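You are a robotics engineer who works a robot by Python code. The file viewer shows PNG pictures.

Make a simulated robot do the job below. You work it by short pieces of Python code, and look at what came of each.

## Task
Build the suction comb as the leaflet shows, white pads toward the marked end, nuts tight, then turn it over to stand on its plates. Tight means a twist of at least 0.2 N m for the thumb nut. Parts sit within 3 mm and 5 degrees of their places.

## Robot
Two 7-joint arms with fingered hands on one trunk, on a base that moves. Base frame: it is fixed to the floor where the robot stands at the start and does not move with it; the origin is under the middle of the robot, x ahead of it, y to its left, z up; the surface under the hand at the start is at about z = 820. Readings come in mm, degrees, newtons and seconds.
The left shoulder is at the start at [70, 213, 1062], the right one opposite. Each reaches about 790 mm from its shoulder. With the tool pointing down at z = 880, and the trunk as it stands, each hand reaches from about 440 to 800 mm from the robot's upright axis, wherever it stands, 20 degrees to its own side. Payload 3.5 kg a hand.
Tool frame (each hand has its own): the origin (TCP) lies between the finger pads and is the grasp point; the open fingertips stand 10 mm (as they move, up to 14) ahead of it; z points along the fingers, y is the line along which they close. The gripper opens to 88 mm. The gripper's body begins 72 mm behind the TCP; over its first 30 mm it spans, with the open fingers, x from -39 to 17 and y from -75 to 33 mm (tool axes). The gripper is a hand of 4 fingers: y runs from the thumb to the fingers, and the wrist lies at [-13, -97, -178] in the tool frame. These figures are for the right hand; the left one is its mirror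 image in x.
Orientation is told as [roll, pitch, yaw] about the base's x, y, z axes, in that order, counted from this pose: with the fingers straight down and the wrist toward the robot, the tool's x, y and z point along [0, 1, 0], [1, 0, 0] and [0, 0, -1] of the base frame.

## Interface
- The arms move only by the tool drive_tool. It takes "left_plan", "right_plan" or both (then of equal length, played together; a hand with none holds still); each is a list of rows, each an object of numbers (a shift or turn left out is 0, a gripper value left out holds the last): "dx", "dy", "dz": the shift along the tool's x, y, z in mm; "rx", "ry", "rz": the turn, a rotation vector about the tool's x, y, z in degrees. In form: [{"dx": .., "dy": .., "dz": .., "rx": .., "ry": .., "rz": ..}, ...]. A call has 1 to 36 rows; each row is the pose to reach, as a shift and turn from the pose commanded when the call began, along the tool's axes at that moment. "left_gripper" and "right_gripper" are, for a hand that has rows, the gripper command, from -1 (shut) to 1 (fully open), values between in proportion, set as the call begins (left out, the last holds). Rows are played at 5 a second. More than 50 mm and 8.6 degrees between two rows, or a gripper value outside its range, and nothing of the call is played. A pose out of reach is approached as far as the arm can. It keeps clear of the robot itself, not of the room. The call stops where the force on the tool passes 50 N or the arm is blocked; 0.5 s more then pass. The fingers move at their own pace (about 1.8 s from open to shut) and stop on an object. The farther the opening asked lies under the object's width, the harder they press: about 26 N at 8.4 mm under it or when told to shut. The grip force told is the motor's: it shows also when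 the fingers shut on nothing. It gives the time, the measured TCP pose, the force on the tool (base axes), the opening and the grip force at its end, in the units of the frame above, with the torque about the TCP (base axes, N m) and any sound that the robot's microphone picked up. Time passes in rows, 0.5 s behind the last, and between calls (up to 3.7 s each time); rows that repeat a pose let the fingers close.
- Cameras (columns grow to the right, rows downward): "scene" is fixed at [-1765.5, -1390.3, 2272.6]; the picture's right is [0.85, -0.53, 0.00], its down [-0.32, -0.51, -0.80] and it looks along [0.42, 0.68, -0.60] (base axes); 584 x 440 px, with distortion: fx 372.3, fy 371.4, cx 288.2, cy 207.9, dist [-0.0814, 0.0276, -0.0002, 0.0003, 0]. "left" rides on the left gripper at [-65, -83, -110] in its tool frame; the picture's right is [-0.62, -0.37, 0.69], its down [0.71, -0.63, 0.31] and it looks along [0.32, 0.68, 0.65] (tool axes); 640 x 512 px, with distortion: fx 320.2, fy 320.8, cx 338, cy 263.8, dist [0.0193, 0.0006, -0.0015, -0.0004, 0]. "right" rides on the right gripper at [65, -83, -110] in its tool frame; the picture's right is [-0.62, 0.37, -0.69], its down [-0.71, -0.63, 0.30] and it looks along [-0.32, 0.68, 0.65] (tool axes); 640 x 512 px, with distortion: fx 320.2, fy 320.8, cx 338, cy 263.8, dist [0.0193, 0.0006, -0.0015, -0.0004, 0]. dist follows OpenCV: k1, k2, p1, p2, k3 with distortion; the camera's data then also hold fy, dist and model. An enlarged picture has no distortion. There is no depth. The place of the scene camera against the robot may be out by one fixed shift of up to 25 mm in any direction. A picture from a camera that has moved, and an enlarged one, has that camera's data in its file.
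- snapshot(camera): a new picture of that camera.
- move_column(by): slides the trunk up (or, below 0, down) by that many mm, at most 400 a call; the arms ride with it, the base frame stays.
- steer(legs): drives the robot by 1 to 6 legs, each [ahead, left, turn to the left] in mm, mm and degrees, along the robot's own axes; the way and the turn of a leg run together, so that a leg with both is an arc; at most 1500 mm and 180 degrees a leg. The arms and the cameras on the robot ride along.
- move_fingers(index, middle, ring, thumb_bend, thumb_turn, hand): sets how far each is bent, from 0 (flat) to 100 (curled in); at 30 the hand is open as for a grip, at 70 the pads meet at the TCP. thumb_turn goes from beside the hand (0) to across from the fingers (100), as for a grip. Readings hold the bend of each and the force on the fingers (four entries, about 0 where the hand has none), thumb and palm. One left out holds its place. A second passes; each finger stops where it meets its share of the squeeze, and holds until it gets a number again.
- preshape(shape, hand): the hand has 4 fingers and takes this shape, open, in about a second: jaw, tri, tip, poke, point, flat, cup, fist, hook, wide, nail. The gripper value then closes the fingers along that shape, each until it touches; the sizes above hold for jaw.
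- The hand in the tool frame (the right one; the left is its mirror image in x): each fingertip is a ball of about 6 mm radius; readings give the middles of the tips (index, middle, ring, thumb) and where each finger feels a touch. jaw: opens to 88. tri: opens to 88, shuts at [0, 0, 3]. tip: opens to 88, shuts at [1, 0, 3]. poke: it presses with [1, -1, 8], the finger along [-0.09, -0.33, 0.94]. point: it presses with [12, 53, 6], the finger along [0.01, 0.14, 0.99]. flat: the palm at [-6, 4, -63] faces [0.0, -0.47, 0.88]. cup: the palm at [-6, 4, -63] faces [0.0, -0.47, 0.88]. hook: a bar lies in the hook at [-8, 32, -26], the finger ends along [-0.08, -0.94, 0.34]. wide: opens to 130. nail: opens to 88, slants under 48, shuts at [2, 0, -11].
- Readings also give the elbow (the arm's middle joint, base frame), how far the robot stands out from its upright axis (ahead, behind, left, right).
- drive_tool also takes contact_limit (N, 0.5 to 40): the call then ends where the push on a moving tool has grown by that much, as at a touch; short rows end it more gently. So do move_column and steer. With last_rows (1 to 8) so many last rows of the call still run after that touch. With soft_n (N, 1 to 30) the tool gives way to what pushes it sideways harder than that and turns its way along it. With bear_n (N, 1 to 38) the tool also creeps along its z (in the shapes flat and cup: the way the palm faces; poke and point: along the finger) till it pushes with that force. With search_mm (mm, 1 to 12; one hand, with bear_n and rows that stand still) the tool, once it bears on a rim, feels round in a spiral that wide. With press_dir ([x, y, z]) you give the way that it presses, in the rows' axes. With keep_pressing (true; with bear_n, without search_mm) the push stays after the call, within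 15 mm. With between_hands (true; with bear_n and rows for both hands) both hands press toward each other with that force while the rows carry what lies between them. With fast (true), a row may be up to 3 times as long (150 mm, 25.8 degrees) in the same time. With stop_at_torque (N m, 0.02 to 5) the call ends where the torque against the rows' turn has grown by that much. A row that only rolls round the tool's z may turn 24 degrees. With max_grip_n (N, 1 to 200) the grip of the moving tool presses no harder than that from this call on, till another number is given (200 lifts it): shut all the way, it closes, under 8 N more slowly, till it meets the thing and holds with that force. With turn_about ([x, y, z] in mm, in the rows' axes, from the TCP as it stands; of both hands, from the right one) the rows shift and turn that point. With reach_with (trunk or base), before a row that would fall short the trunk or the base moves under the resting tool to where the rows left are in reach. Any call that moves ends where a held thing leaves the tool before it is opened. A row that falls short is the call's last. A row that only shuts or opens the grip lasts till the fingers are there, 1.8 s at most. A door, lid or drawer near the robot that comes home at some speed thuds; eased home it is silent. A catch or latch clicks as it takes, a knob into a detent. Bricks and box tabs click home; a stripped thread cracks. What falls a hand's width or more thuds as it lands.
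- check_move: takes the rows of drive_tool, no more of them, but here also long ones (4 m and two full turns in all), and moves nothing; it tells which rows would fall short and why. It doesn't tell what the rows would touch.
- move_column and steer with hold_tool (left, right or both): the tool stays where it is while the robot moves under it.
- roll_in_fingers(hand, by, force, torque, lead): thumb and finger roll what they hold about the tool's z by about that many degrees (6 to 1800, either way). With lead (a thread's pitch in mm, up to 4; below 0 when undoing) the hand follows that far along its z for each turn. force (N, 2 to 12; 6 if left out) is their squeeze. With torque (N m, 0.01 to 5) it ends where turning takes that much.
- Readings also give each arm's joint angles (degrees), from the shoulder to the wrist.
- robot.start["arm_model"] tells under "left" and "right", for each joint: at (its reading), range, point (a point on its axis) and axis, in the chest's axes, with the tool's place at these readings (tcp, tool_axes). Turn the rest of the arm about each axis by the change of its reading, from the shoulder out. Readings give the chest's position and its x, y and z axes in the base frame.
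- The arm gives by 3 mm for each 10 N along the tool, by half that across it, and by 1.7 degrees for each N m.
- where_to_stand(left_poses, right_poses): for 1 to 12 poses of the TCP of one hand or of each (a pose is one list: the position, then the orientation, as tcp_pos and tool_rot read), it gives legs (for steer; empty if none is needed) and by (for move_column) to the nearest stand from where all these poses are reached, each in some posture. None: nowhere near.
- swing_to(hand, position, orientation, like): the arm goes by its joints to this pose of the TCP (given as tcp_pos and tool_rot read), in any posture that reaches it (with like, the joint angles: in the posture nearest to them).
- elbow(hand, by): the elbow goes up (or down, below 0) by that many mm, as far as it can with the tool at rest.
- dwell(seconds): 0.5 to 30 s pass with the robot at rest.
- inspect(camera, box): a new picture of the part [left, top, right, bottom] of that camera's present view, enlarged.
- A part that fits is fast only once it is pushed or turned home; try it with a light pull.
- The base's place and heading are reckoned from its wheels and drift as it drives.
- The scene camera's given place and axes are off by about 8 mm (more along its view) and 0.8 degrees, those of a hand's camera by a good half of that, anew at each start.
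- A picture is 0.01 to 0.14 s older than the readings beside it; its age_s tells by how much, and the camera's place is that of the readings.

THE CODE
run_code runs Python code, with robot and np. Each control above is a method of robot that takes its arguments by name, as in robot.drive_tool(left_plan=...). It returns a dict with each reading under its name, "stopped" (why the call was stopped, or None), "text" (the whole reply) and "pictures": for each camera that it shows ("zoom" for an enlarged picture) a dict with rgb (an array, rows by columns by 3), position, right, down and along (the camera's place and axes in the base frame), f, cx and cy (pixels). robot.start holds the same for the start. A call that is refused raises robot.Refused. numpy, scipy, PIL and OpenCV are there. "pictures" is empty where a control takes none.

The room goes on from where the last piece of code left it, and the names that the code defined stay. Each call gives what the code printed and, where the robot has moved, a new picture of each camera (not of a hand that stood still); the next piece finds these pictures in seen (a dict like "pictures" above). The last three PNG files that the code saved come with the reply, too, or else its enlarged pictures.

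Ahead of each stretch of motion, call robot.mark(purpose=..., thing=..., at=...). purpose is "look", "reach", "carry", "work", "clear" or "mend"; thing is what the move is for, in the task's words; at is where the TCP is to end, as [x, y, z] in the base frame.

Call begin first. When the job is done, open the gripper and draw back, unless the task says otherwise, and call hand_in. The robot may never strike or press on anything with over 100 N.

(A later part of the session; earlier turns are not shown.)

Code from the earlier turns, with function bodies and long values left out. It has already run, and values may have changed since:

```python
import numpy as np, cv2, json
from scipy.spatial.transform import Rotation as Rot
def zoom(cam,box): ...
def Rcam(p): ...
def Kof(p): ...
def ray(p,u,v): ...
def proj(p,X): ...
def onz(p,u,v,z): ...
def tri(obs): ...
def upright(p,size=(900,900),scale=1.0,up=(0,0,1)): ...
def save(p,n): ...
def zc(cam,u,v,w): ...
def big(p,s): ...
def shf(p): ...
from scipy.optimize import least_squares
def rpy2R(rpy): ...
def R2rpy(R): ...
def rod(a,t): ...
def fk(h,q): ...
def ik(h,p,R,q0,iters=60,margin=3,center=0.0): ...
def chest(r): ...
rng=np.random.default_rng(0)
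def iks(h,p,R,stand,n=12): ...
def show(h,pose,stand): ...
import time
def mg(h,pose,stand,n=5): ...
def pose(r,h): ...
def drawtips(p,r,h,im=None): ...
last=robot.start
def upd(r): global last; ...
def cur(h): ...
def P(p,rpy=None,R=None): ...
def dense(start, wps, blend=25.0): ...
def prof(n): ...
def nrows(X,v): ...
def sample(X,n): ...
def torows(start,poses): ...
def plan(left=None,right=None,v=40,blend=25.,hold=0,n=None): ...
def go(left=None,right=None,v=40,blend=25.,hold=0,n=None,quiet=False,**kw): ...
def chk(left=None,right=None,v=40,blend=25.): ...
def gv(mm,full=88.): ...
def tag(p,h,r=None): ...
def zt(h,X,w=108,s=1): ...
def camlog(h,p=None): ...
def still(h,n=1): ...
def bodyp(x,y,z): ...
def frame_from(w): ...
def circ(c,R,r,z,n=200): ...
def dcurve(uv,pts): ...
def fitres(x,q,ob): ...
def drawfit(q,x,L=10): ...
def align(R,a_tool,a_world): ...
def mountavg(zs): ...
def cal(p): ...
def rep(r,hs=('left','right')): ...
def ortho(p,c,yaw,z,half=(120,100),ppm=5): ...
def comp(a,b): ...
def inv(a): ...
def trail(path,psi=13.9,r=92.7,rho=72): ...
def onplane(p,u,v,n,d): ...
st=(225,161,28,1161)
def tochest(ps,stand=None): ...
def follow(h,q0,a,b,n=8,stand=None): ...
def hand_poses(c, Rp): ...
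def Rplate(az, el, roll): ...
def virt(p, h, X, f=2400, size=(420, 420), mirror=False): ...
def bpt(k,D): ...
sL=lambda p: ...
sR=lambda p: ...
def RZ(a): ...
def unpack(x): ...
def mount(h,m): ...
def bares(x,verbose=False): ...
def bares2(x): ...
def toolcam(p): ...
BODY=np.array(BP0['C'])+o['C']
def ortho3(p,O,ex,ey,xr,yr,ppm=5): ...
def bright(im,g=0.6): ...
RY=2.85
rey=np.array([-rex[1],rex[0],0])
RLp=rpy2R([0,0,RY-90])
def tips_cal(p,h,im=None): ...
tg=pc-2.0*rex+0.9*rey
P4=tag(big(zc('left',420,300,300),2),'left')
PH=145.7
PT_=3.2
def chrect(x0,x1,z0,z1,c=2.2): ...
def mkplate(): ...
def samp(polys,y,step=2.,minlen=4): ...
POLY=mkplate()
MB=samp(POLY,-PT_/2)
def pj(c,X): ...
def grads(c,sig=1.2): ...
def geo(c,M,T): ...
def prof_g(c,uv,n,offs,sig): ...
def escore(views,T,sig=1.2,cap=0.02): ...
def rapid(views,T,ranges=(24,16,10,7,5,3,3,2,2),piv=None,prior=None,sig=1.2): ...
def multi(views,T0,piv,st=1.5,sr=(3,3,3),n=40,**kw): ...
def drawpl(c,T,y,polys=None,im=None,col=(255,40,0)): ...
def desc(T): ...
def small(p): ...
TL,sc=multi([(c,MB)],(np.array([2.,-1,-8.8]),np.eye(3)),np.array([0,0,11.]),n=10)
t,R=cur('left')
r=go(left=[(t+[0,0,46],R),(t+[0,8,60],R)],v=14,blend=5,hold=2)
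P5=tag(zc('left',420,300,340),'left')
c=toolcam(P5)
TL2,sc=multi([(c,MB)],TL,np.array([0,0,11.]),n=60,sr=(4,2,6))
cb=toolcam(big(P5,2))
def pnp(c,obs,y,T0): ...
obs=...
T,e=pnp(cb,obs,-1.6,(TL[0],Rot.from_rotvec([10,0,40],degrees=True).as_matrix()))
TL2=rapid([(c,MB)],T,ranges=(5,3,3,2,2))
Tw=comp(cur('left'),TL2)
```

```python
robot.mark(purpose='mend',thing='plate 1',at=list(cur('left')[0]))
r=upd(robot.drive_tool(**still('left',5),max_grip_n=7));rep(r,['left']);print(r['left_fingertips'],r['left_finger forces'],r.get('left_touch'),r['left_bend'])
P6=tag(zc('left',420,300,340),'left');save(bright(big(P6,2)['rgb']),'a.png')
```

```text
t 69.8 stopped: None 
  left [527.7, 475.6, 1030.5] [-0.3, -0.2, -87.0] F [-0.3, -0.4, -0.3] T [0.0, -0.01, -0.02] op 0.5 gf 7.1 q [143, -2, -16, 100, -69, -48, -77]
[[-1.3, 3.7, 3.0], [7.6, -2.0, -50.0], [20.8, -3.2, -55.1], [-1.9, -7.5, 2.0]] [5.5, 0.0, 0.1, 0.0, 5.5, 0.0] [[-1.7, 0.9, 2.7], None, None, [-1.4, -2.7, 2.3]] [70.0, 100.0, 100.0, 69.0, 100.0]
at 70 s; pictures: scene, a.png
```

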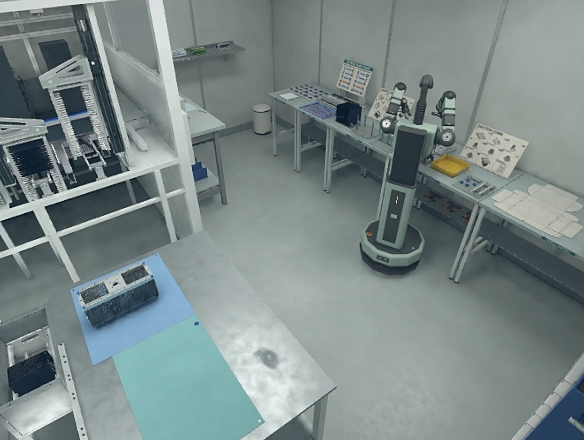

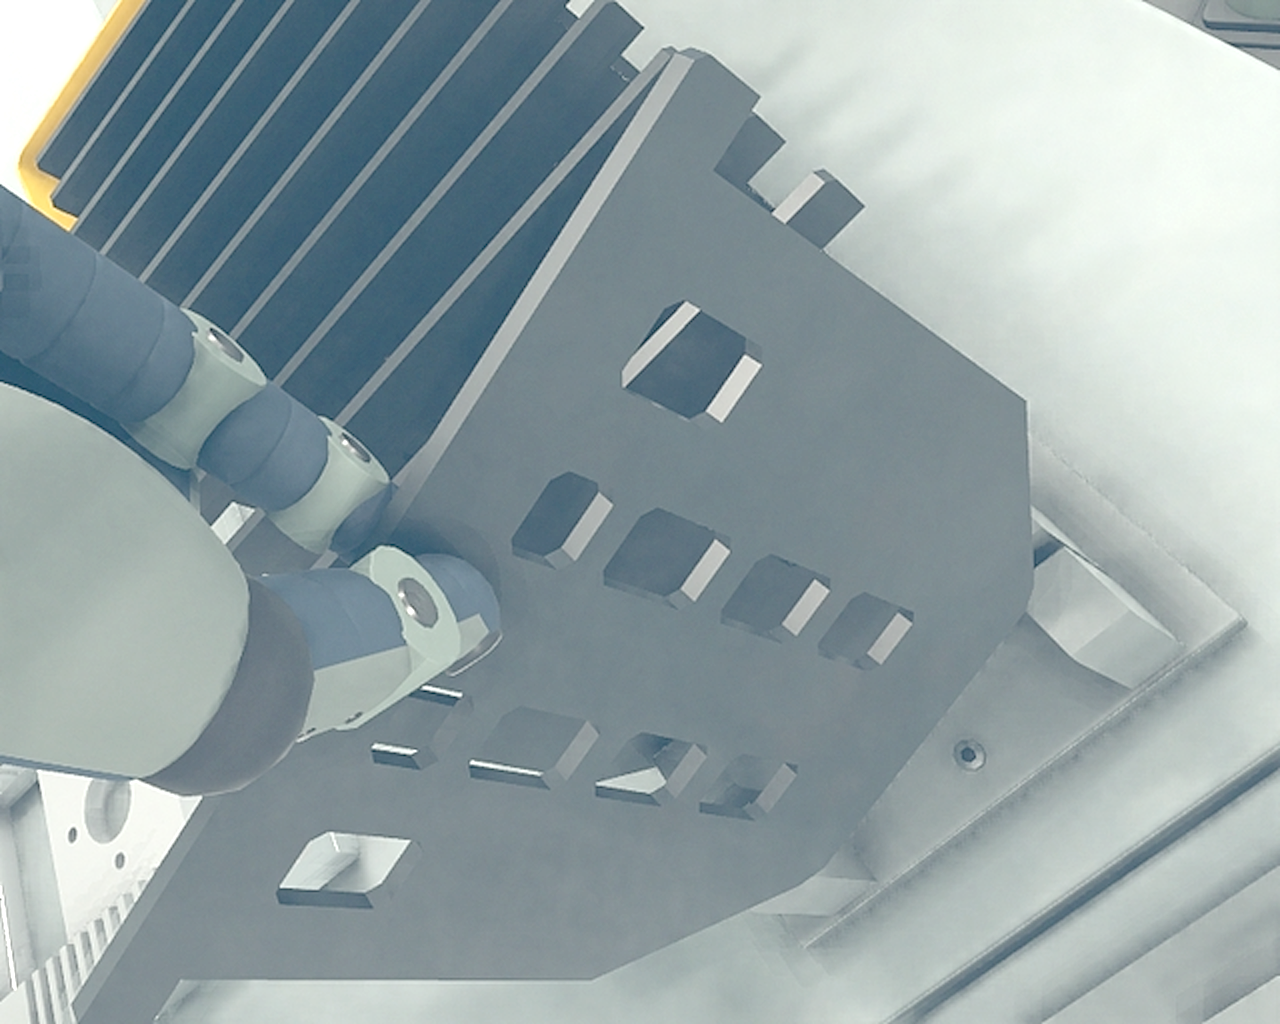

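```python
c=toolcam(P6);TL,sc=multi([(c,MB)],(np.array([0.,-1,-7]),Rot.from_rotvec([0,0,-10],degrees=True).as_matrix()),np.array([0,0,10.]),n=60,sr=(4,3,5));print(desc(TL),sc)
def hand_spheres(h):
    s=1 if h=='right' else -1
    S=[((0,0,2),10),((0,8,-22),16),((0,-18,-22),12),((-8*s,10,-55),26),((0,-35,-55),22),((-10*s,-22,-87),42),((-12*s,-60,-130),46),((-13*s,-97,-178),50),((65*s,-83,-110),22),((35*s,-75,-120),14)]
    return np.array([x[0] for x in S],float),np.array([x[1] for x in S],float)
def boxd(Pts,c,yaw,half):
    q=np.abs((Pts-np.array(c,float))@RZ(yaw))-np.array(half,float);return np.linalg.norm(np.maximum(q,0),axis=1)+np.minimum(q.max(1),0)
NR=11;NB=0
def obstacles():
    ob=[('tray',(609,70,843),5,(113,103,23)),('body',(BODY[0],BODY[1],845),BODY[2],(105,81,25)),('posts',(600,600,885),4,(110,60,65)),('table',(700,200,720),4,(340,1200,100))]
    if NR>0:
        c0=np.array([542.5,224.7,0]);cc=c0+rey*21.9*(NR-1)/2;ob.append(('rack',(cc[0],cc[1],900),RY,(71,21.9*(NR-1)/2+2,80)))
    ob.append(('rackbase',(536,346,843),RY,(52,140,23)))
    if NB>0:
        cc=np.array([BODY[0],BODY[1],0])+RZ(BODY[2])@[52.3-9.5*(NB-1)/2,0,0];ob.append(('stack',(cc[0],cc[1],905),BODY[2],(9.5*(NB-1)/2+2,62,73)))
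    return ob
LEAF=np.array([[831,133,820]])
def leafd(Pts):
    Rl=RZ(4.3)@rod(np.array([0,1.,0]),np.radians(25));q=np.abs((Pts-(np.array([831,133,820.])+Rl@[0,-215,150]))@Rl)-[2,215,150];return np.linalg.norm(np.maximum(q,0),axis=1)
PPTS=np.array([(x,0,z) for x,z in[(-71,0),(71,0),(0,0),(-62,50),(62,50),(-62,100),(62,100),(-35,PH),(35,PH),(0,PH)]],float)
def clear(h,wps,held=None,start=None,blend=25.,skip=()):
    X=dense(start or cur(h),wps,blend);Sp,Sr=hand_spheres(h);out={}
    for i in list(range(0,len(X),6))+[len(X)-1]:
        R=Rot.from_quat(X[i,3:]).as_matrix();sets=[('hand',X[i,:3]+Sp@R.T,Sr)]
        if held is not None: sets.append(('held',X[i,:3]+(held[0]+PPTS@held[1].T)@R.T,np.full(len(PPTS),2.)))
        for nm,Pts,rad in sets:
            ds=[(n,boxd(Pts,*o)) for n,*o in obstacles()]+[('leaflet',leafd(Pts))]
            for n,d in ds:
                m=(d-rad).min()
                if m<out.get((nm,n),(99,))[0]: out[(nm,n)]=(round(m),round(i/len(X),2),int((d-rad).argmin()))
    return {k:v for k,v in out.items() if v[0]<40}
HC=np.array([st[0],st[1],0])+RZ(st[2])@np.array([490,40,1180.]);HRp=Rplate(-62,10,12)
HL=(HC-HRp[:,2]*65,HRp);print(HL[0],R2rpy(HRp))
t,R=cur('left')
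WA=(t+[0,12,75],R@Rot.from_rotvec([0,35,0],degrees=True).as_matrix());print(WA[1][:,2])
print(clear('left',[(t+[0,8,25],R),WA,HL],TL))
FL=np.diag([1,-1,-1.]);HRt=(HC+HRp[:,2]*73,HRp@FL);HRpre=(HRt[0]+HRp[:,2]*70,HRt[1])
print(clear('right',[HRpre]))
chk(left=[(t+[0,8,25],R),WA,HL],right=[HRpre,HRt])
```

```text
pos [ 1.6 -1.8 -6.8] rot [  3.41  -2.04 -11.63] [0.87, 0.87, 0.87, 0.87]
[ 585.8   462.15 1168.71] [ 100.22  -11.82 -126.11]
[ 0.57  0.03 -0.82]
{('held', 'posts'): (32, 0.18, 8), ('held', 'rack'): (22, 0.0, 3), ('held', 'rackbase'): (24, 0.0, 8)}
{}
rows 18
every row is in reach
left fingertips at the last pose, as now bent (base frame): [[587.0, 455.0, 1169.0], [546.0, 492.0, 1167.0], [543.0, 499.0, 1179.0], [592.0, 465.0, 1166.0]]
right fingertips at the last pose, as now bent (base frame): [[709.0, 407.0, 1195.0], [709.0, 403.0, 1181.0], [734.0, 350.0, 1182.0], [683.0, 370.0, 1197.0]]
at 70 s; pictures: scene
```

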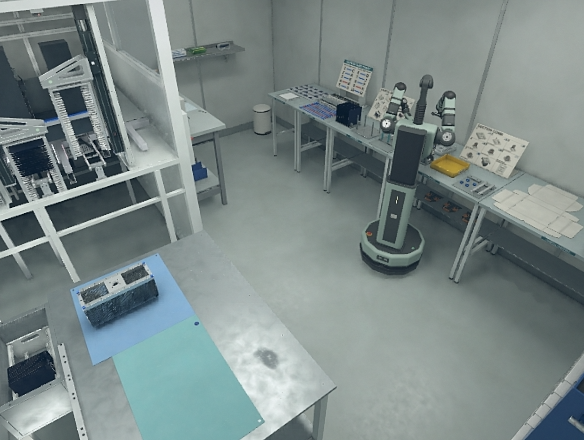

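```python
robot.mark(purpose='carry',thing='plate 1',at=list(HL[0]))
t,R=cur('left')
WA=(t+[0,12,85],R@Rot.from_rotvec([0,45,0],degrees=True).as_matrix())
r=upd(robot.drive_tool(**plan(left=[(t+[0,8,25],R),WA],v=25),max_grip_n=10));rep(r,['left']);print(r['left_fingertips'],r['left_finger forces'])
P7=tag(zc('left',420,300,380),'left');c=toolcam(P7)
TL,sc=multi([(c,MB)],TL,np.array([0,0,10.]),n=80,sr=(4,8,6));print(desc(TL),sc)
save(drawpl(toolcam(big(P7,1.5)),TL,-1.6),'a.png')
```

```text
t 73.1 stopped: None 
  left [528.1, 487.8, 1115.3] [44.7, -0.1, -87.0] F [0.2, -0.6, -0.8] T [-0.04, 0.01, 0.06] op 0.0 gf 10.2 q [163, 4, -29, 126, -70, -25, -120]
[[-4.5, 0.2, 2.5], [7.6, -2.0, -50.0], [20.8, -3.2, -55.1], [6.4, -4.6, 1.2]] [8.6, 0.0, 0.0, 0.0, 8.2, 0.0]
pos [ 8.1 14.2  9.5] rot [-1.3   3.55  0.37] [0.34, 0.33, 0.32, 0.31]
at 73 s; pictures: scene, left, a.png
```

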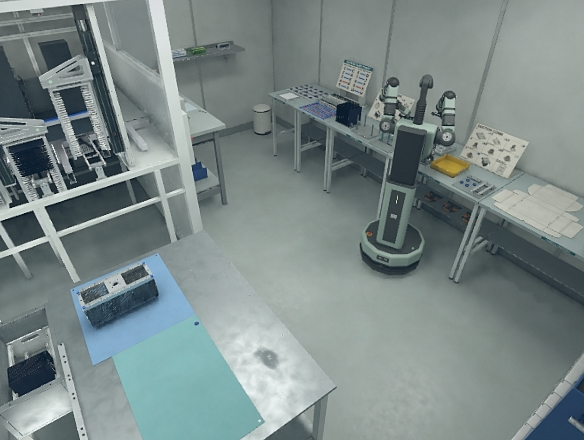

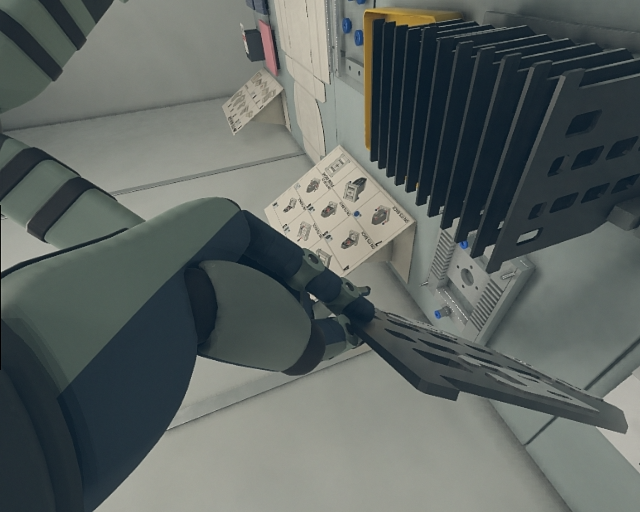

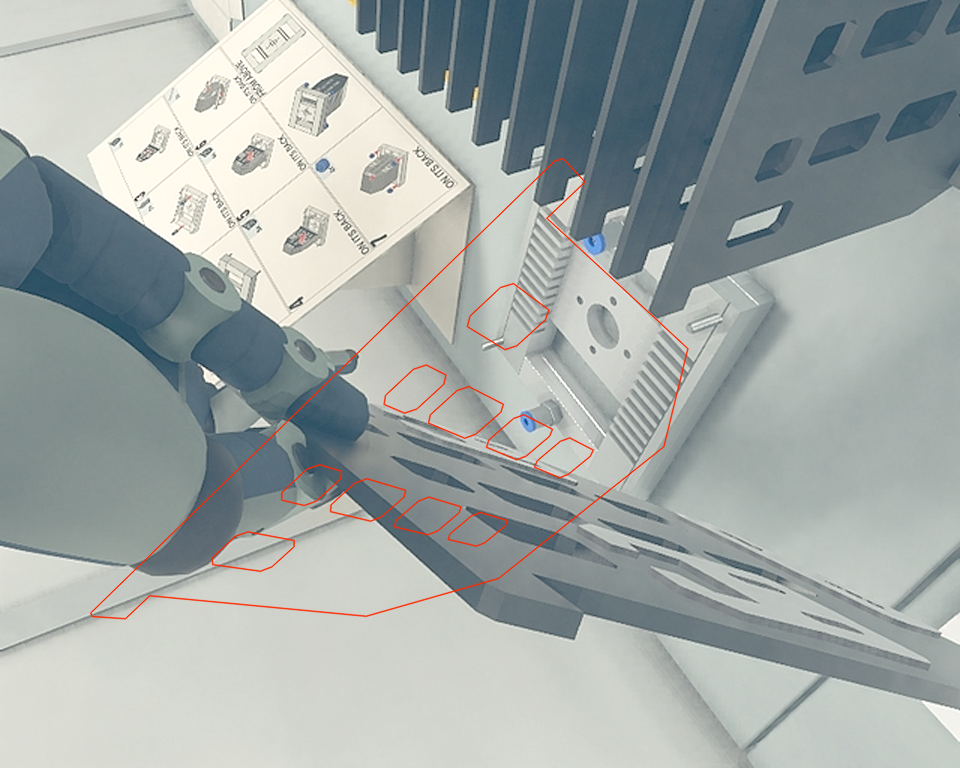

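```python
robot.mark(purpose='mend',thing='plate 1',at=[529,466,971])
r=upd(robot.drive_tool(**still('left',4),max_grip_n=5));rep(r,['left']);print(r['left_fingertips'],r['left_finger forces'])
P8=tag(zc('left',440,300,380),'left');save(bright(big(P8,1.5)['rgb']),'a.png')
```

```text
t 74.4 stopped: None 
  left [527.9, 487.5, 1115.4] [44.7, -0.1, -87.0] F [0.9, -0.5, -1.6] T [0.02, 0.04, 0.0] op 0.0 gf 4.5 q [164, 4, -29, 126, -70, -25, -120]
[[-2.9, 0.0, 2.8], [6.9, -1.9, -48.9], [21.8, -4.1, -55.2], [6.2, -6.5, 1.7]] [7.5, 0.0, 0.0, 0.0, 7.2, 0.0]
at 74 s; pictures: scene, a.png
```

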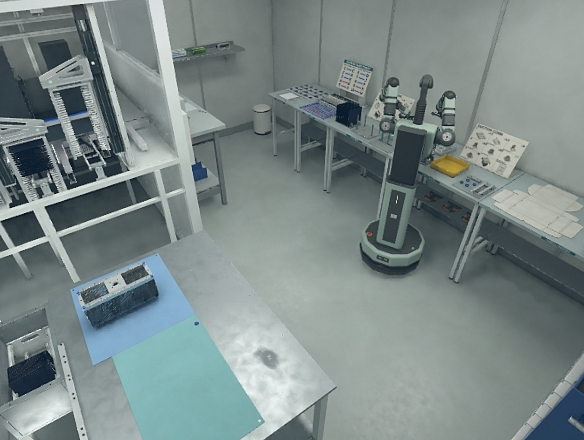

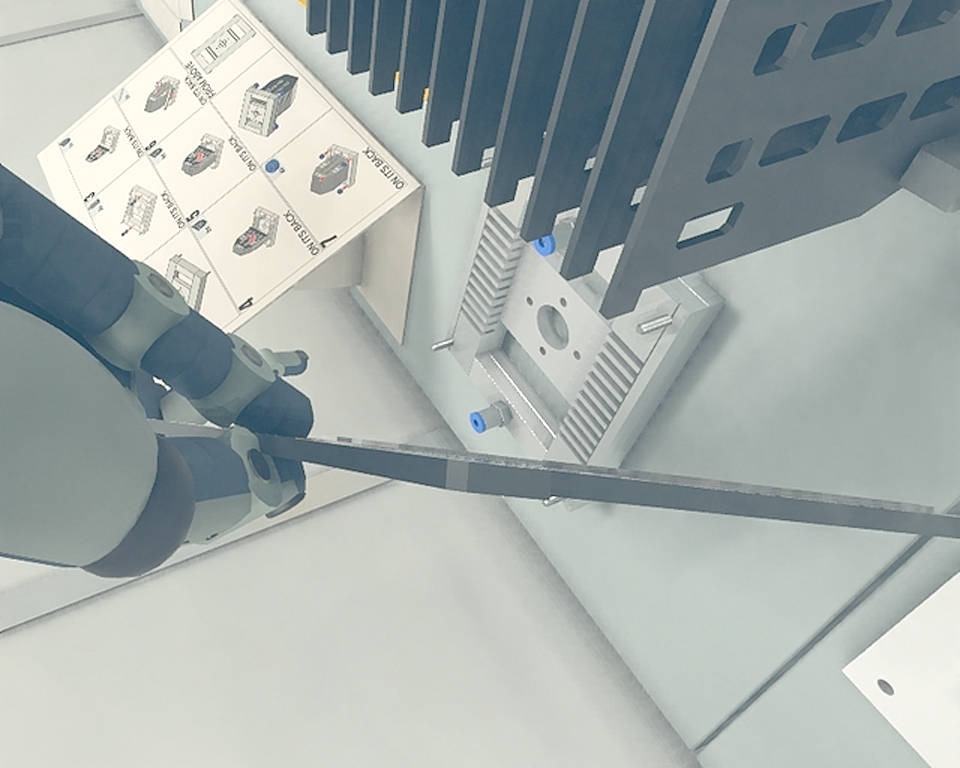

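```python
robot.mark(purpose='reach',thing='plate 1',at=list(HRpre[0]))
r=go(right=[HRpre],v=42,right_gripper=gv(24));print(r['left_fingertips'],r['left_finger forces'],r['right_fingertips'])
R8=zt('right',cur('left')[0]+[30,0,-40],260,2);save(bright(R8['rgb'],.8),'a.png')
L8=zt('left',cur('right')[0],108,2);save(bright(L8['rgb'],.8),'b.png')
```

```text
t 78.4 stopped: None 
  right [755.7, 346.6, 1204.8] [80.0, 11.7, 54.0] F [0.0, 0.1, 0.0] T [-0.06, 0.0, -0.02] op 23.9 gf 0.1 q [122, 40, 46, 77, -27, -50, 30]
[[-3.0, 0.8, 2.8], [6.6, -1.6, -48.1], [20.8, -4.2, -53.9], [5.5, -5.6, 1.6]] [5.8, 0.1, 0.1, 0.0, 5.6, 0.0] [[7.5, 18.0, 4.2], [-6.8, 18.0, 3.7], [-21.1, -5.7, -47.2], [-0.9, -18.9, 2.1]]
at 78 s; pictures: scene, right, a.png, b.png
```

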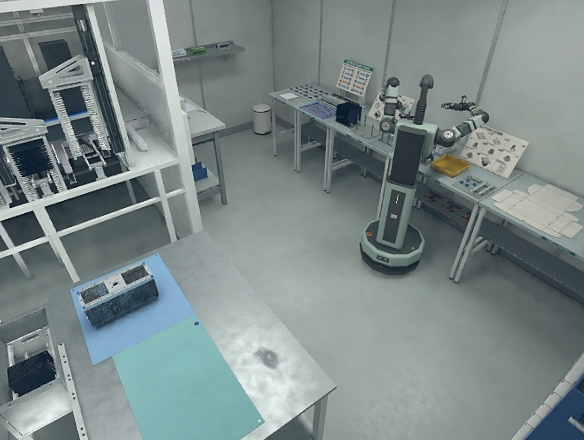

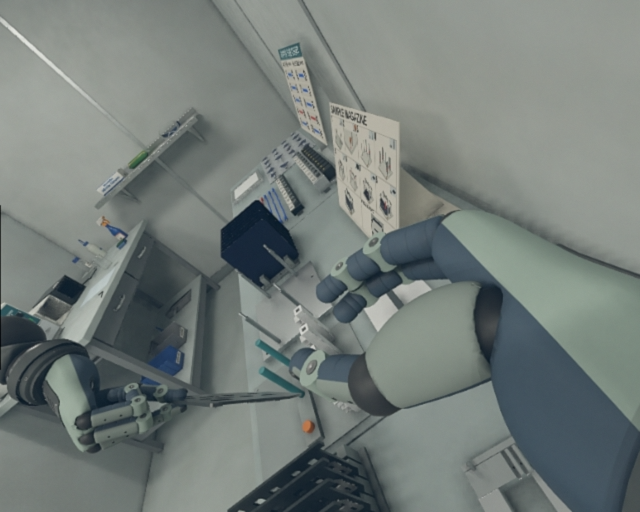

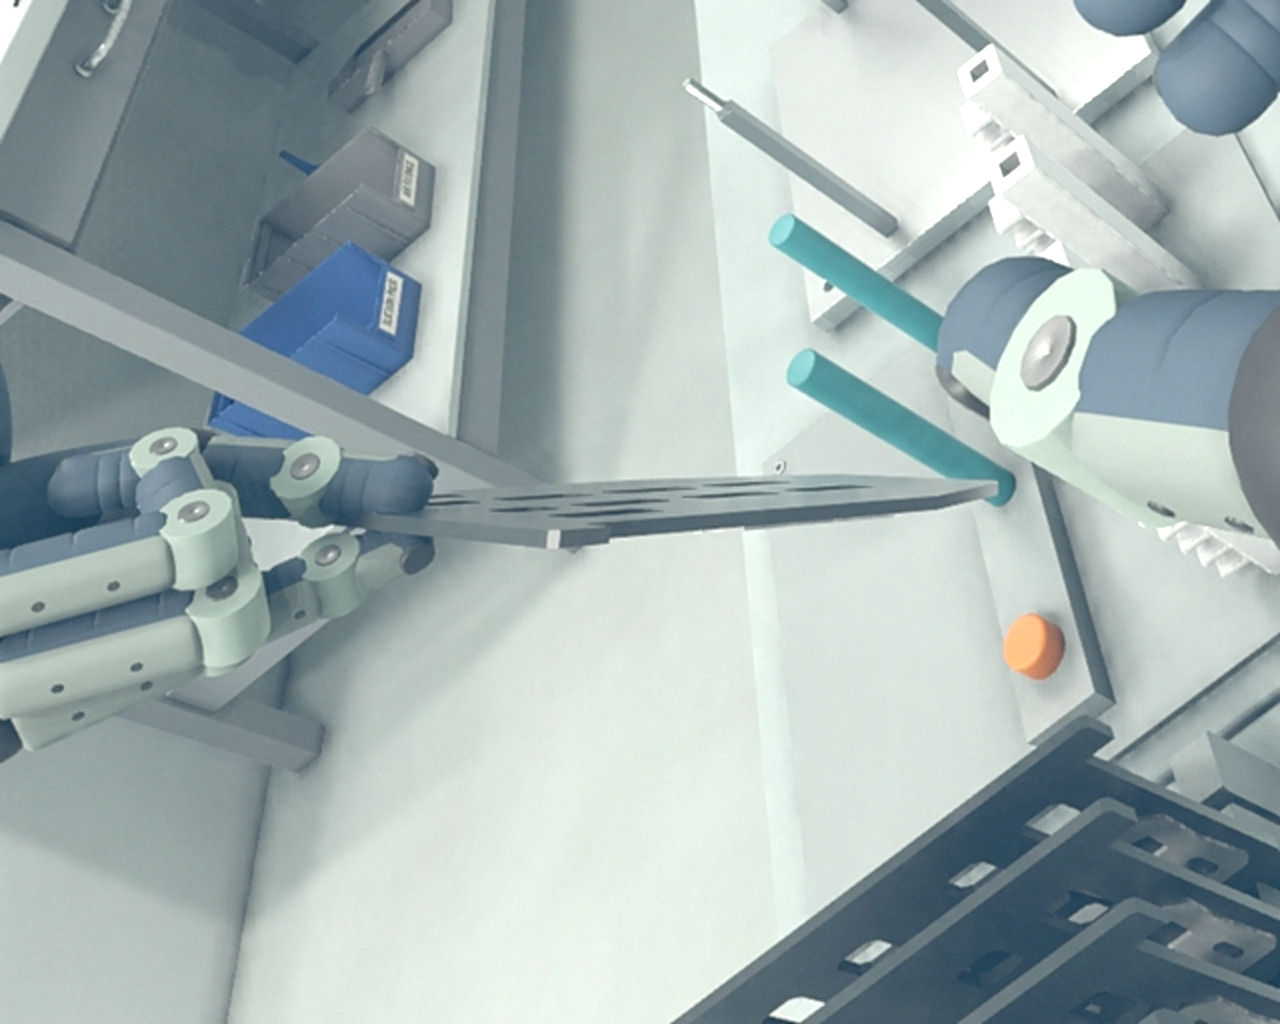

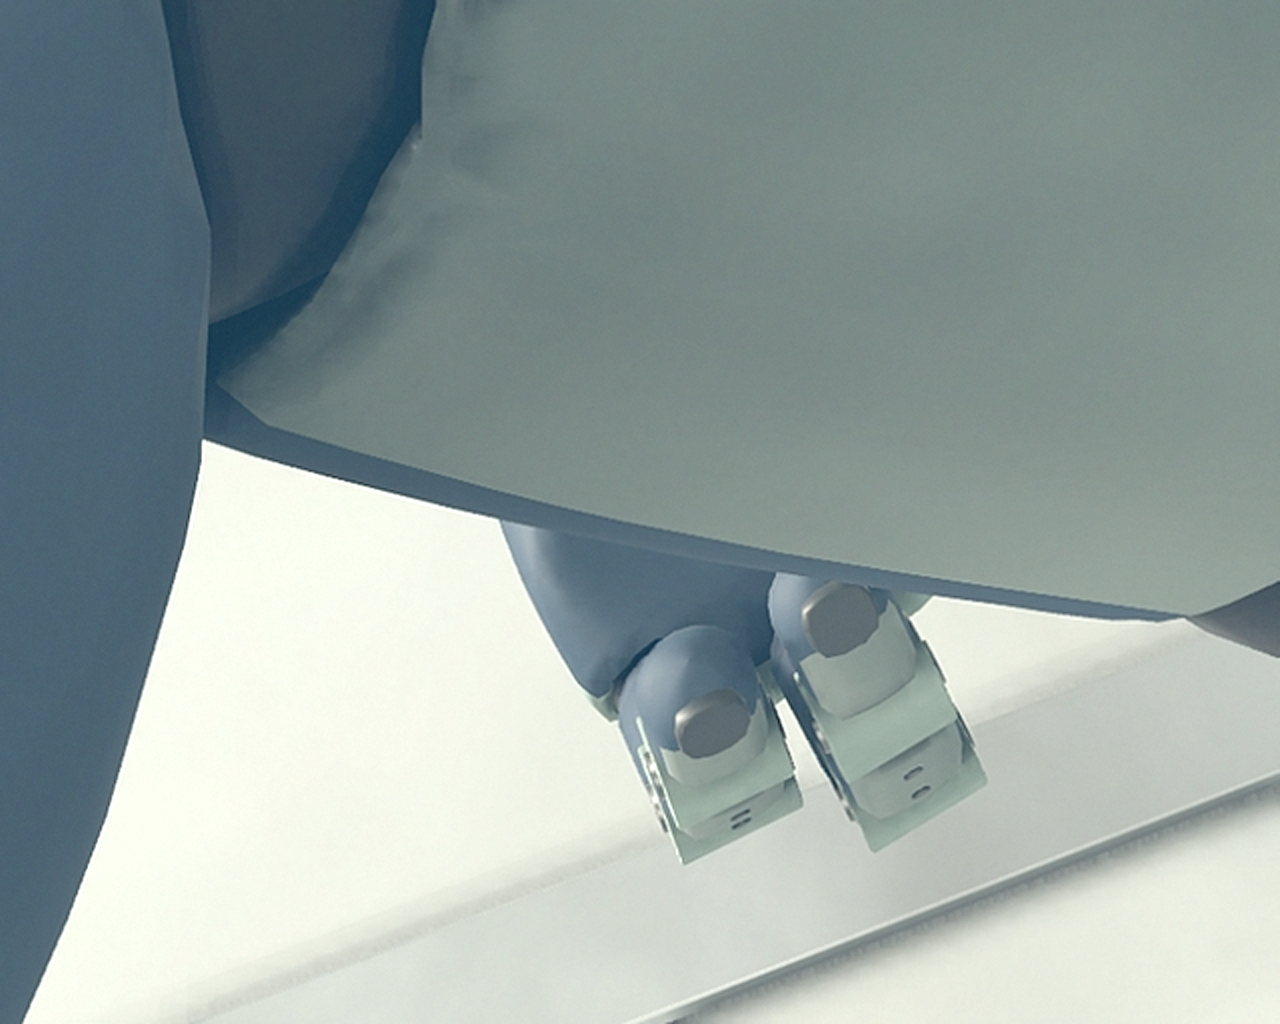

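```python
def inframe(p,F):
    c=cal(p);q={k:v for k,v in c.items() if not k.startswith('g')};q['position']=F[1].T@(c['position']-F[0]);q['right'],q['down'],q['along']=(F[1].T@Rcam(c)).T;return q
P9=tag(big(zc('left',480,320,320),2),'left');save(bright(P9['rgb']),'a.png')
cr=inframe(R8,cur('left'))
ob=[((70.9,1.3),(557,530)),((70.9,11.2),(608,527)),((61.5,99.7),(905,494)),((35,PH),(995,481)),((-16.7,103.5),(743,481)),((16.7,103.5),(843,488)),((16.7,75.1),(748,494))]
for a in(0,-20,-40):
    T,e=pnp(cr,ob[:4]+ob[5:],-1.6,(np.array([1,-3,-7.]),(Rot.from_rotvec([0,0,50],degrees=True)*Rot.from_rotvec([0,a,0],degrees=True)).as_matrix()));print(desc(T),e,T[1].round(2).tolist())
save(drawpl(cr,T,-1.6),'b.png')
```

```text
pos [-66.7 -57.7   6.9] rot [  3.58 -21.78  44.03] 6.359907348598426 [[0.65, -0.69, -0.31], [0.67, 0.72, -0.19], [0.36, -0.08, 0.93]]
pos [-66.7 -57.7   6.9] rot [  3.58 -21.78  44.03] 6.359907417813815 [[0.65, -0.69, -0.31], [0.67, 0.72, -0.19], [0.36, -0.08, 0.93]]
pos [-66.7 -57.7   6.9] rot [  3.58 -21.78  44.03] 6.35990804077926 [[0.65, -0.69, -0.31], [0.67, 0.72, -0.19], [0.36, -0.08, 0.93]]
at 78 s; pictures: a.png, b.png
```

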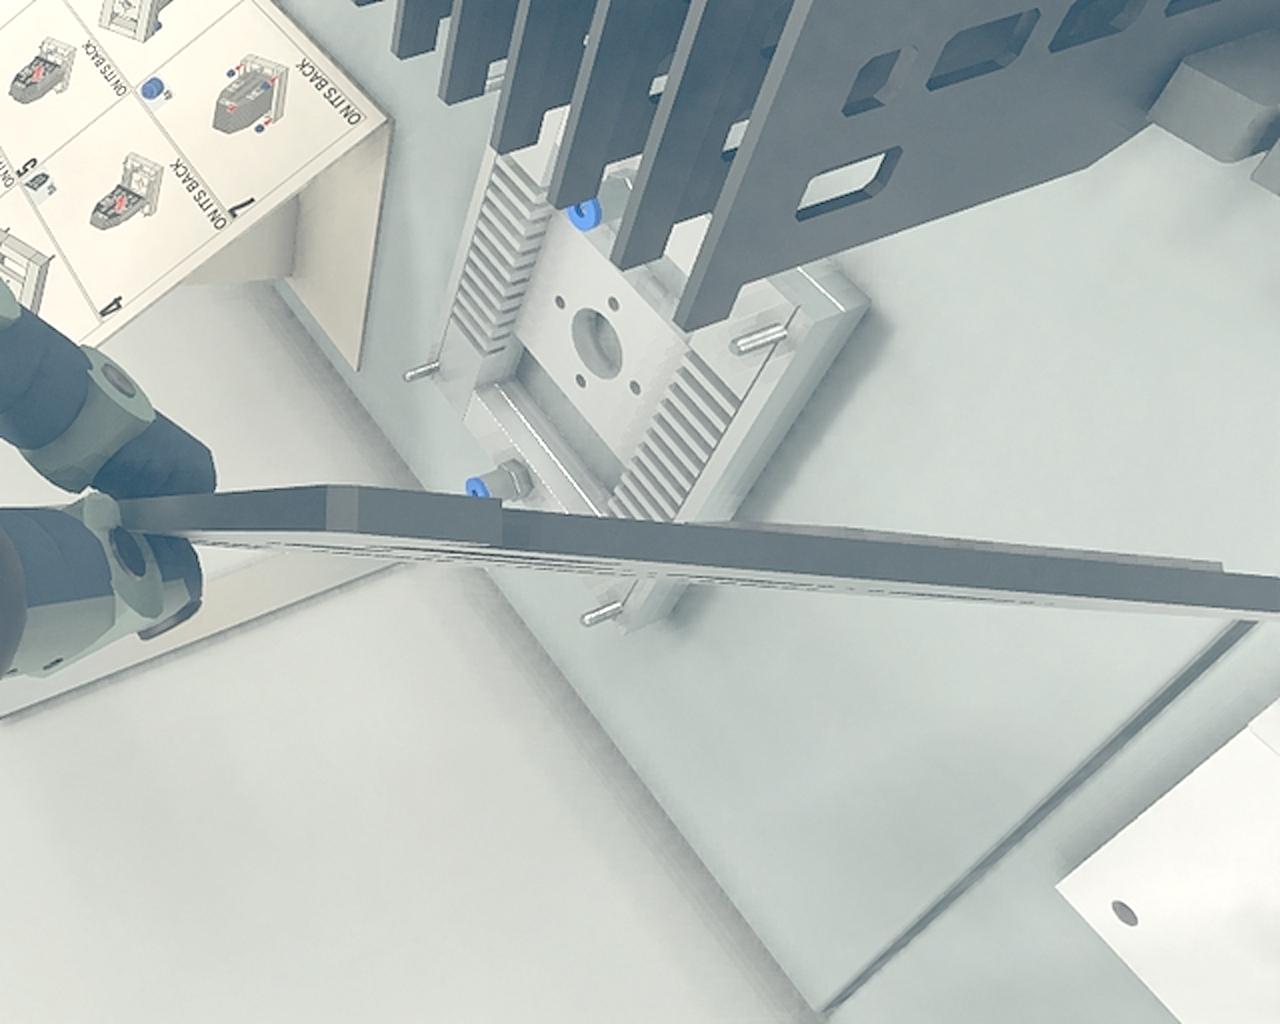

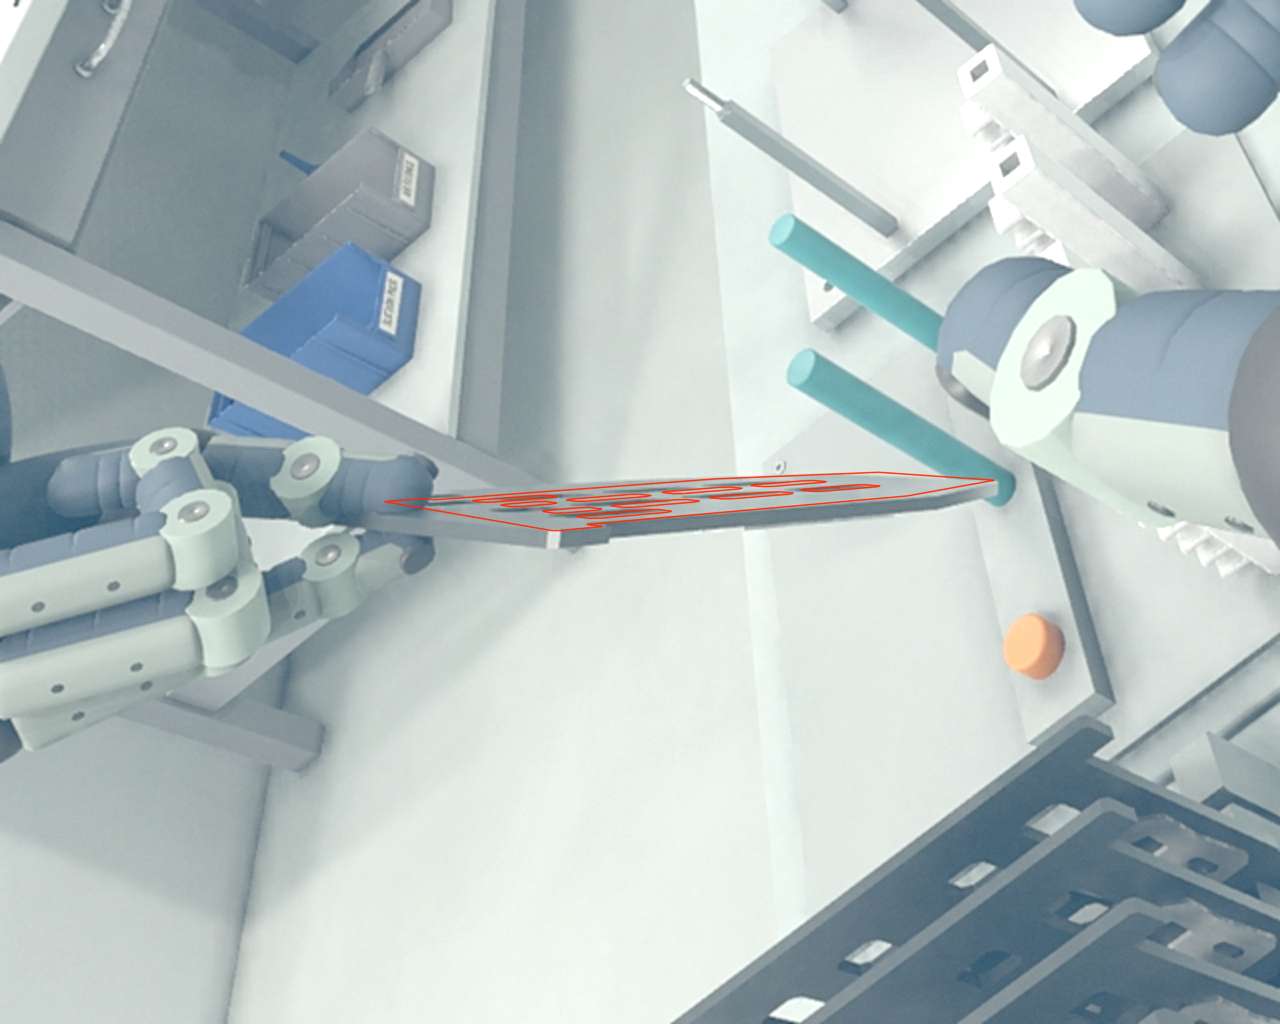

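```python
def pnp2(vs,T0):
    def f(x):
        R=Rot.from_rotvec(x[3:]).as_matrix();return np.concatenate([(pj(c,x[:3]+np.array([p for p,_ in o],float)@R.T)[0]-np.array([u for _,u in o])).ravel() for c,o in vs])
    s=least_squares(f,np.r_[T0[0],Rot.from_matrix(T0[1]).as_rotvec()],loss='soft_l1',f_scale=4);return (s.x[:3],Rot.from_rotvec(s.x[3:]).as_matrix()),s.fun.round()
cl=toolcam(P9)
ol=[((-69.6,1.6,0),(326,486)),((-69.6,-1.6,0),(326,531)),((-70.9,1.6,11.2),(501,498)),((-70.9,-1.6,11.2),(501,541))]
orr=[((70.9,-1.6,1.3),(559,530)),((70.9,-1.6,11.2),(608,527)),((35,-1.6,PH),(995,481)),((70.9,1.6,1.3),(559,547))]
T,e=pnp2([(cl,ol),(cr,orr)],(np.array([1,-3,-7.]),Rot.from_rotvec([0,-10,50],degrees=True).as_matrix()));print(desc(T),e,T[1].round(2).tolist())
print('grip point on plate',inv(T)[1]@(np.array([1.2,-2.4,2.2])-T[0]),'world axes',(cur('left')[1]@T[1]).round(2).tolist())
save(drawpl(cr,T,-1.6),'b.png');TL=T
```

```text
pos [ 6.8  1.6 -2.3] rot [  6.55 -31.98  43.25] [ 5. -4.  3.  1. -3. -1. -4.  5.  1. -0.  0. -2. -3.  1. -1.  1.] [[0.59, -0.68, -0.44], [0.62, 0.73, -0.29], [0.52, -0.1, 0.85]]
grip point on plate [-3.46  0.37  7.43] world axes [[0.82, -0.51, 0.27], [-0.58, -0.76, 0.31], [0.05, -0.4, -0.91]]
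at 78 s; pictures: b.png
```

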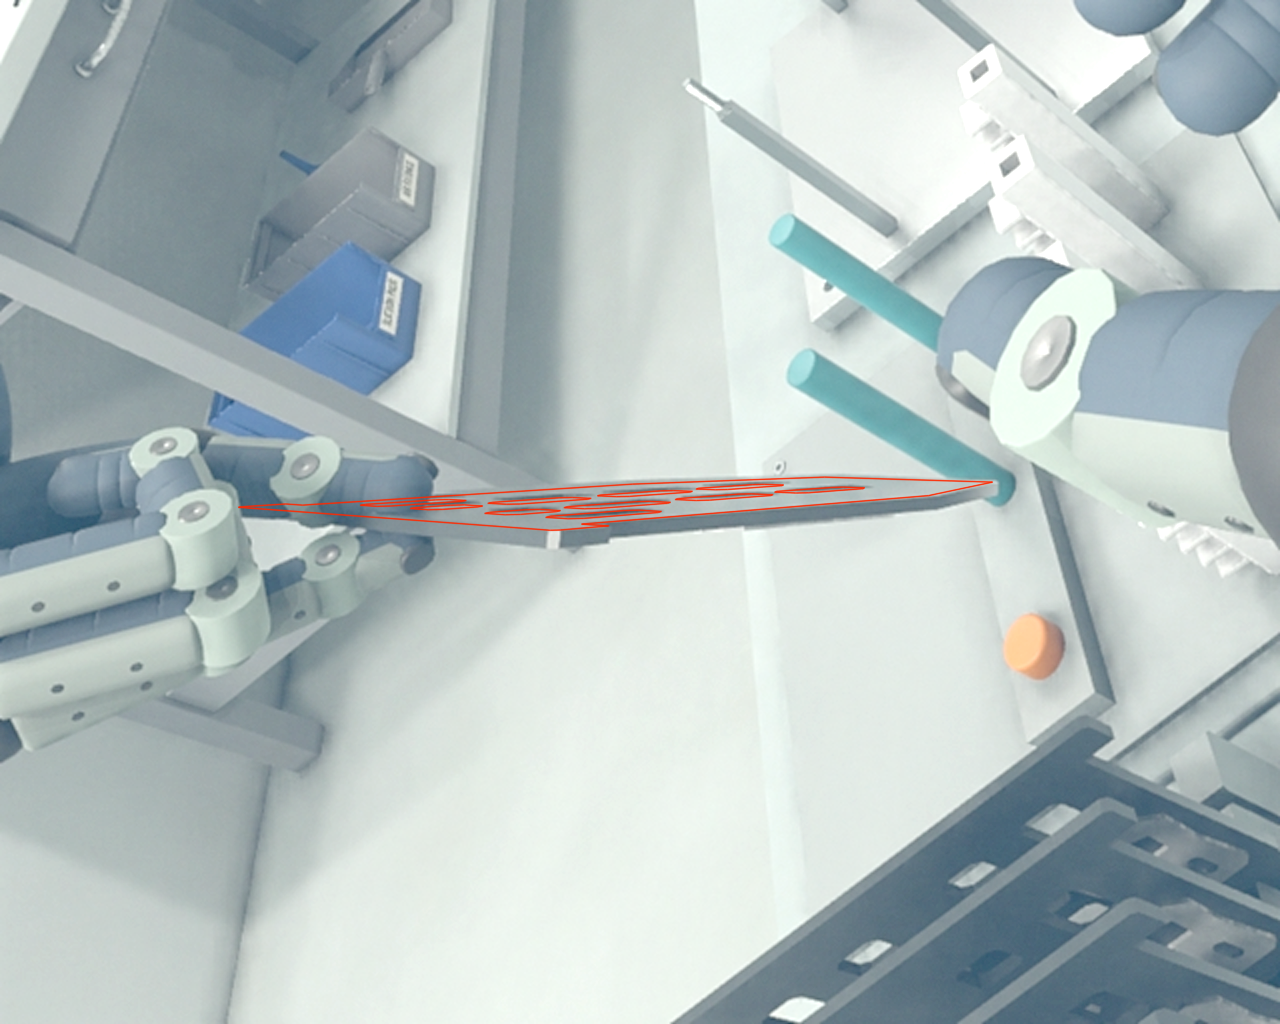

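```python
def Rhang(hd):  # hd: heading of -N (direction thumb->fingers of right hand)
    a=np.radians(hd);N=-np.array([np.cos(a),np.sin(a),0]);Z=np.array([0,0,-1.]);return np.array([np.cross(N,Z),N,Z]).T
def RYt(a): return rod(np.array([0,1.,0]),np.radians(a))
def followw(h,q0,wps,n=5):
    q=q0;tr=0;mm=99;er=0
    for a,b in zip(wps[:-1],wps[1:]):
        q,t_,m_,e_=follow(h,q,a,b,n);tr+=t_;mm=min(mm,m_);er=max(er,e_)
    return q,tr,mm,er
qL0=np.array([143,-2,-17,101,-69,-48,-77.]);qR0=np.array([146,-12,16,100,27,-15,34.]);Lup=P([528,400,1050],[0,0,-87]);Rup=P([817,312,1020],[0,0,0])
res=[];t0=time.time()
for hd in(30,60,90):
  for tp in[(560,250,1230),(620,300,1200),(660,330,1150),(700,380,1130),(640,400,1200),(560,350,1230),(680,250,1150)]:
    Rp=Rhang(hd);tp=np.array(tp,float);Rr_=Rp@FL
    mid=((tp+Rup[0])/2+[0,0,40],Rr_@RYt(-90))
    if mid[1][2,0]<0: mid=(mid[0],Rr_@RYt(90))
    qr,tr,mr,e2=followw('right',qR0,[Rup,mid,(tp,Rr_)],6)
    if e2>2: print('R fail',hd,tp,round(e2),qr.round());continue
    el=RZ(st[2])@fk('right',qr)[2][3]+[st[0],st[1],st[3]]
    for tl in(0,30,55):
        ql,tl_,ml,e1=follow('left',qL0,Lup,(tp+[0,0,130],Rp@RYt(tl)),5)
        if e1<2: res.append((min(ml,mr),hd,tp.tolist(),tl,round(tl_),round(tr),round(ml),round(mr),ql.round().tolist(),qr.round().tolist(),el.round().tolist()))
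res.sort(key=lambda x:-x[0]);print(len(res),time.time()-t0)
for x in res[:20]:print(x[1:])
```

```text
R fail 60 [ 560.  250. 1230.] 6 [ 56.  34.  73. 142. -82. -10.   6.]
R fail 90 [ 700.  380. 1130.] 10 [ 42.  22. 111.  84. -48. -39.  68.]
36 2.2968387603759766
(60, [700.0, 380.0, 1130.0], 55, 69, 141, 18, 23, [131.0, 18.0, 45.0, 63.0, -48.0, -64.0, -102.0], [41.0, 17.0, 106.0, 87.0, -61.0, -22.0, 41.0], [587.0, 42.0, 948.0])
(60, [680.0, 250.0, 1150.0], 30, 91, 159, 18, 20, [133.0, -2.0, 60.0, 49.0, -32.0, -82.0, -82.0], [34.0, 42.0, 105.0, 116.0, -64.0, -20.0, 38.0], [591.0, -88.0, 969.0])
(60, [660.0, 330.0, 1150.0], 30, 81, 150, 18, 23, [132.0, 9.0, 57.0, 54.0, -38.0, -86.0, -82.0], [37.0, 27.0, 104.0, 107.0, -61.0, -18.0, 32.0], [589.0, -12.0, 947.0])
(60, [700.0, 380.0, 1130.0], 30, 92, 141, 17, 23, [124.0, 4.0, 60.0, 36.0, -24.0, -98.0, -98.0], [41.0, 17.0, 106.0, 87.0, -61.0, -22.0, 41.0], [587.0, 42.0, 948.0])
(30, [620.0, 300.0, 1200.0], 55, 102, 205, 17, 20, [120.0, 13.0, 85.0, 55.0, -38.0, -96.0, -101.0], [28.0, 15.0, 112.0, 121.0, -64.0, -13.0, -13.0], [537.0, 26.0, 908.0])
(30, [680.0, 250.0, 1150.0], 55, 100, 202, 20, 17, [116.0, -1.0, 80.0, 42.0, -33.0, -94.0, -112.0], [24.0, 28.0, 116.0, 115.0, -67.0, -18.0, 6.0], [548.0, -38.0, 917.0])
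(90, [620.0, 300.0, 1200.0], 0, 95, 207, 16, 21, [138.0, -0.0, 64.0, 43.0, -19.0, -99.0, -48.0], [50.0, 42.0, 94.0, 121.0, -56.0, -21.0, 56.0], [630.0, -66.0, 1009.0])
(60, [680.0, 250.0, 1150.0], 55, 74, 159, 16, 20, [141.0, 12.0, 53.0, 80.0, -30.0, -48.0, -107.0], [34.0, 42.0, 105.0, 116.0, -64.0, -20.0, 38.0], [591.0, -88.0, 969.0])
(60, [660.0, 330.0, 1150.0], 55, 64, 150, 16, 23, [142.0, 20.0, 45.0, 81.0, -39.0, -55.0, -106.0], [37.0, 27.0, 104.0, 107.0, -61.0, -18.0, 32.0], [589.0, -12.0, 947.0])
(60, [620.0, 300.0, 1200.0], 30, 84, 157, 15, 19, [139.0, 10.0, 63.0, 58.0, -37.0, -87.0, -74.0], [40.0, 32.0, 101.0, 125.0, -62.0, -10.0, 20.0], [600.0, -33.0, 961.0])
(30, [560.0, 350.0, 1230.0], 55, 108, 209, 15, 15, [122.0, 25.0, 91.0, 65.0, -36.0, -99.0, -96.0], [28.0, 1.0, 108.0, 119.0, -61.0, -13.0, -26.0], [502.0, 94.0, 904.0])
(30, [660.0, 330.0, 1150.0], 55, 99, 193, 14, 19, [114.0, 10.0, 82.0, 47.0, -33.0, -101.0, -113.0], [28.0, 12.0, 114.0, 103.0, -65.0, -20.0, 1.0], [533.0, 41.0, 907.0])
(60, [640.0, 400.0, 1200.0], 55, 68, 144, 14, 24, [138.0, 26.0, 50.0, 67.0, -47.0, -71.0, -95.0], [46.0, 15.0, 102.0, 102.0, -60.0, -9.0, 27.0], [598.0, 63.0, 964.0])
(90, [560.0, 350.0, 1230.0], 0, 85, 188, 13, 19, [143.0, 13.0, 66.0, 55.0, -26.0, -102.0, -41.0], [54.0, 29.0, 92.0, 125.0, -54.0, -10.0, 43.0], [634.0, 1.0, 1001.0])
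(90, [660.0, 330.0, 1150.0], 0, 94, 216, 16, 13, [132.0, -2.0, 58.0, 38.0, -18.0, -99.0, -58.0], [44.0, 34.0, 101.0, 103.0, -55.0, -31.0, 64.0], [615.0, -36.0, 979.0])
(90, [660.0, 330.0, 1150.0], 30, 66, 216, 13, 13, [152.0, 14.0, 48.0, 80.0, -10.0, -57.0, -86.0], [44.0, 34.0, 101.0, 103.0, -55.0, -31.0, 64.0], [615.0, -36.0, 979.0])
(60, [640.0, 400.0, 1200.0], 30, 89, 144, 12, 24, [131.0, 13.0, 66.0, 43.0, -24.0, -103.0, -91.0], [46.0, 15.0, 102.0, 102.0, -60.0, -9.0, 27.0], [598.0, 63.0, 964.0])
(90, [640.0, 400.0, 1200.0], 30, 65, 206, 12, 15, [153.0, 16.0, 38.0, 67.0, -34.0, -70.0, -70.0], [53.0, 23.0, 98.0, 100.0, -53.0, -20.0, 60.0], [630.0, 31.0, 997.0])
(60, [560.0, 350.0, 1230.0], 30, 83, 163, 12, 18, [143.0, 22.0, 66.0, 66.0, -40.0, -92.0, -69.0], [40.0, 17.0, 99.0, 126.0, -59.0, -4.0, 6.0], [582.0, 42.0, 943.0])
(60, [620.0, 300.0, 1200.0], 55, 72, 157, 11, 19, [148.0, 25.0, 55.0, 86.0, -28.0, -56.0, -105.0], [40.0, 32.0, 101.0, 125.0, -62.0, -10.0, 20.0], [600.0, -33.0, 961.0])
at 78 s; pictures: none, as the robot has not moved
```

```python
st2=(225,161,28,1261)
Rp=Rhang(60);tipW=np.array([660,340,1250.])
t,R=cur('left');RLh=align(R,TL[1][:,1],Rp[:,1]);print(R2rpy(RLh),RLh[:,2])
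HLh=(tipW+[0,0,138],RLh);HRh=(tipW-[0,0,55],Rp@FL)
up=np.array([0,0,100.])
ql,_,ml,e=follow('left',last['left_joint angles'],(t+up,R),HLh,8,st2);print('L',ql.round(),ml,e)
tr,Rr_=cur('right');qr,_,mr,e=follow('right',last['right_joint angles'],(tr+up,Rr_),HRh,8,st2);print('R',qr.round(),mr,e)
Pq=fk('right',qr)[2];print((Pq@RZ(28).T+[225,161,1261]).round()[[3,5]])
print(robot.check_move(**plan(left=[(HLh[0]-up,HLh[1])],right=[(HRh[0]-up,HRh[1]),(HRh[0]-up+[0,0,60],HRh[1])],v=42))['text'])
for p in [[542,225,971,0,0,-87],[530,445,971,0,0,-87]]: show('left',p,st2)
for p in [[764,312,975,0,0,0],[870,312,975,0,0,0]]: show('right',p,st2)
```

```text
[ 30.3  -19.43 -80.69] [ 0.54 -0.2  -0.81]
L [142.  29.  64.  90.   4. -42. -86.] 2.034932928522636 1.4880856693890264e-11
R [ 31.  22. 106.  97. -62. -28.  35.] 22.402641511987362 8.207955866806537e-12
[[ 561.    0. 1023.]
 [ 601.  262. 1017.]]
every row is in reach
left fingertips at the last pose, as now bent (base frame): [[658.0, 338.0, 1287.0], [638.0, 354.0, 1332.0], [646.0, 361.0, 1343.0], [664.0, 347.0, 1289.0]]
right fingertips at the last pose, as now bent (base frame): [[676.0, 353.0, 1159.0], [663.0, 360.0, 1158.0], [639.0, 346.0, 1108.0], [651.0, 324.0, 1157.0]]
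left [542 225 971] best mg 33 [  84.   13.   85.  107.   51.   -7. -112.] elbow [ 424.  553. 1230.] n 4
left [530 445 971] best mg 35 [  96.   41.   69.  102.   49.  -31. -137.] elbow [ 317.  645. 1279.] n 4
right [764 312 975] best mg 24 [116.   1.  38.  95.  56.  11.  28.] elbow [ 623.  143. 1369.] n 5
right [870 312 975] best mg 27 [109.   4.  34.  70.  47.   2.   8.] elbow [ 641.  135. 1333.] n 6
at 78 s; pictures: scene
```

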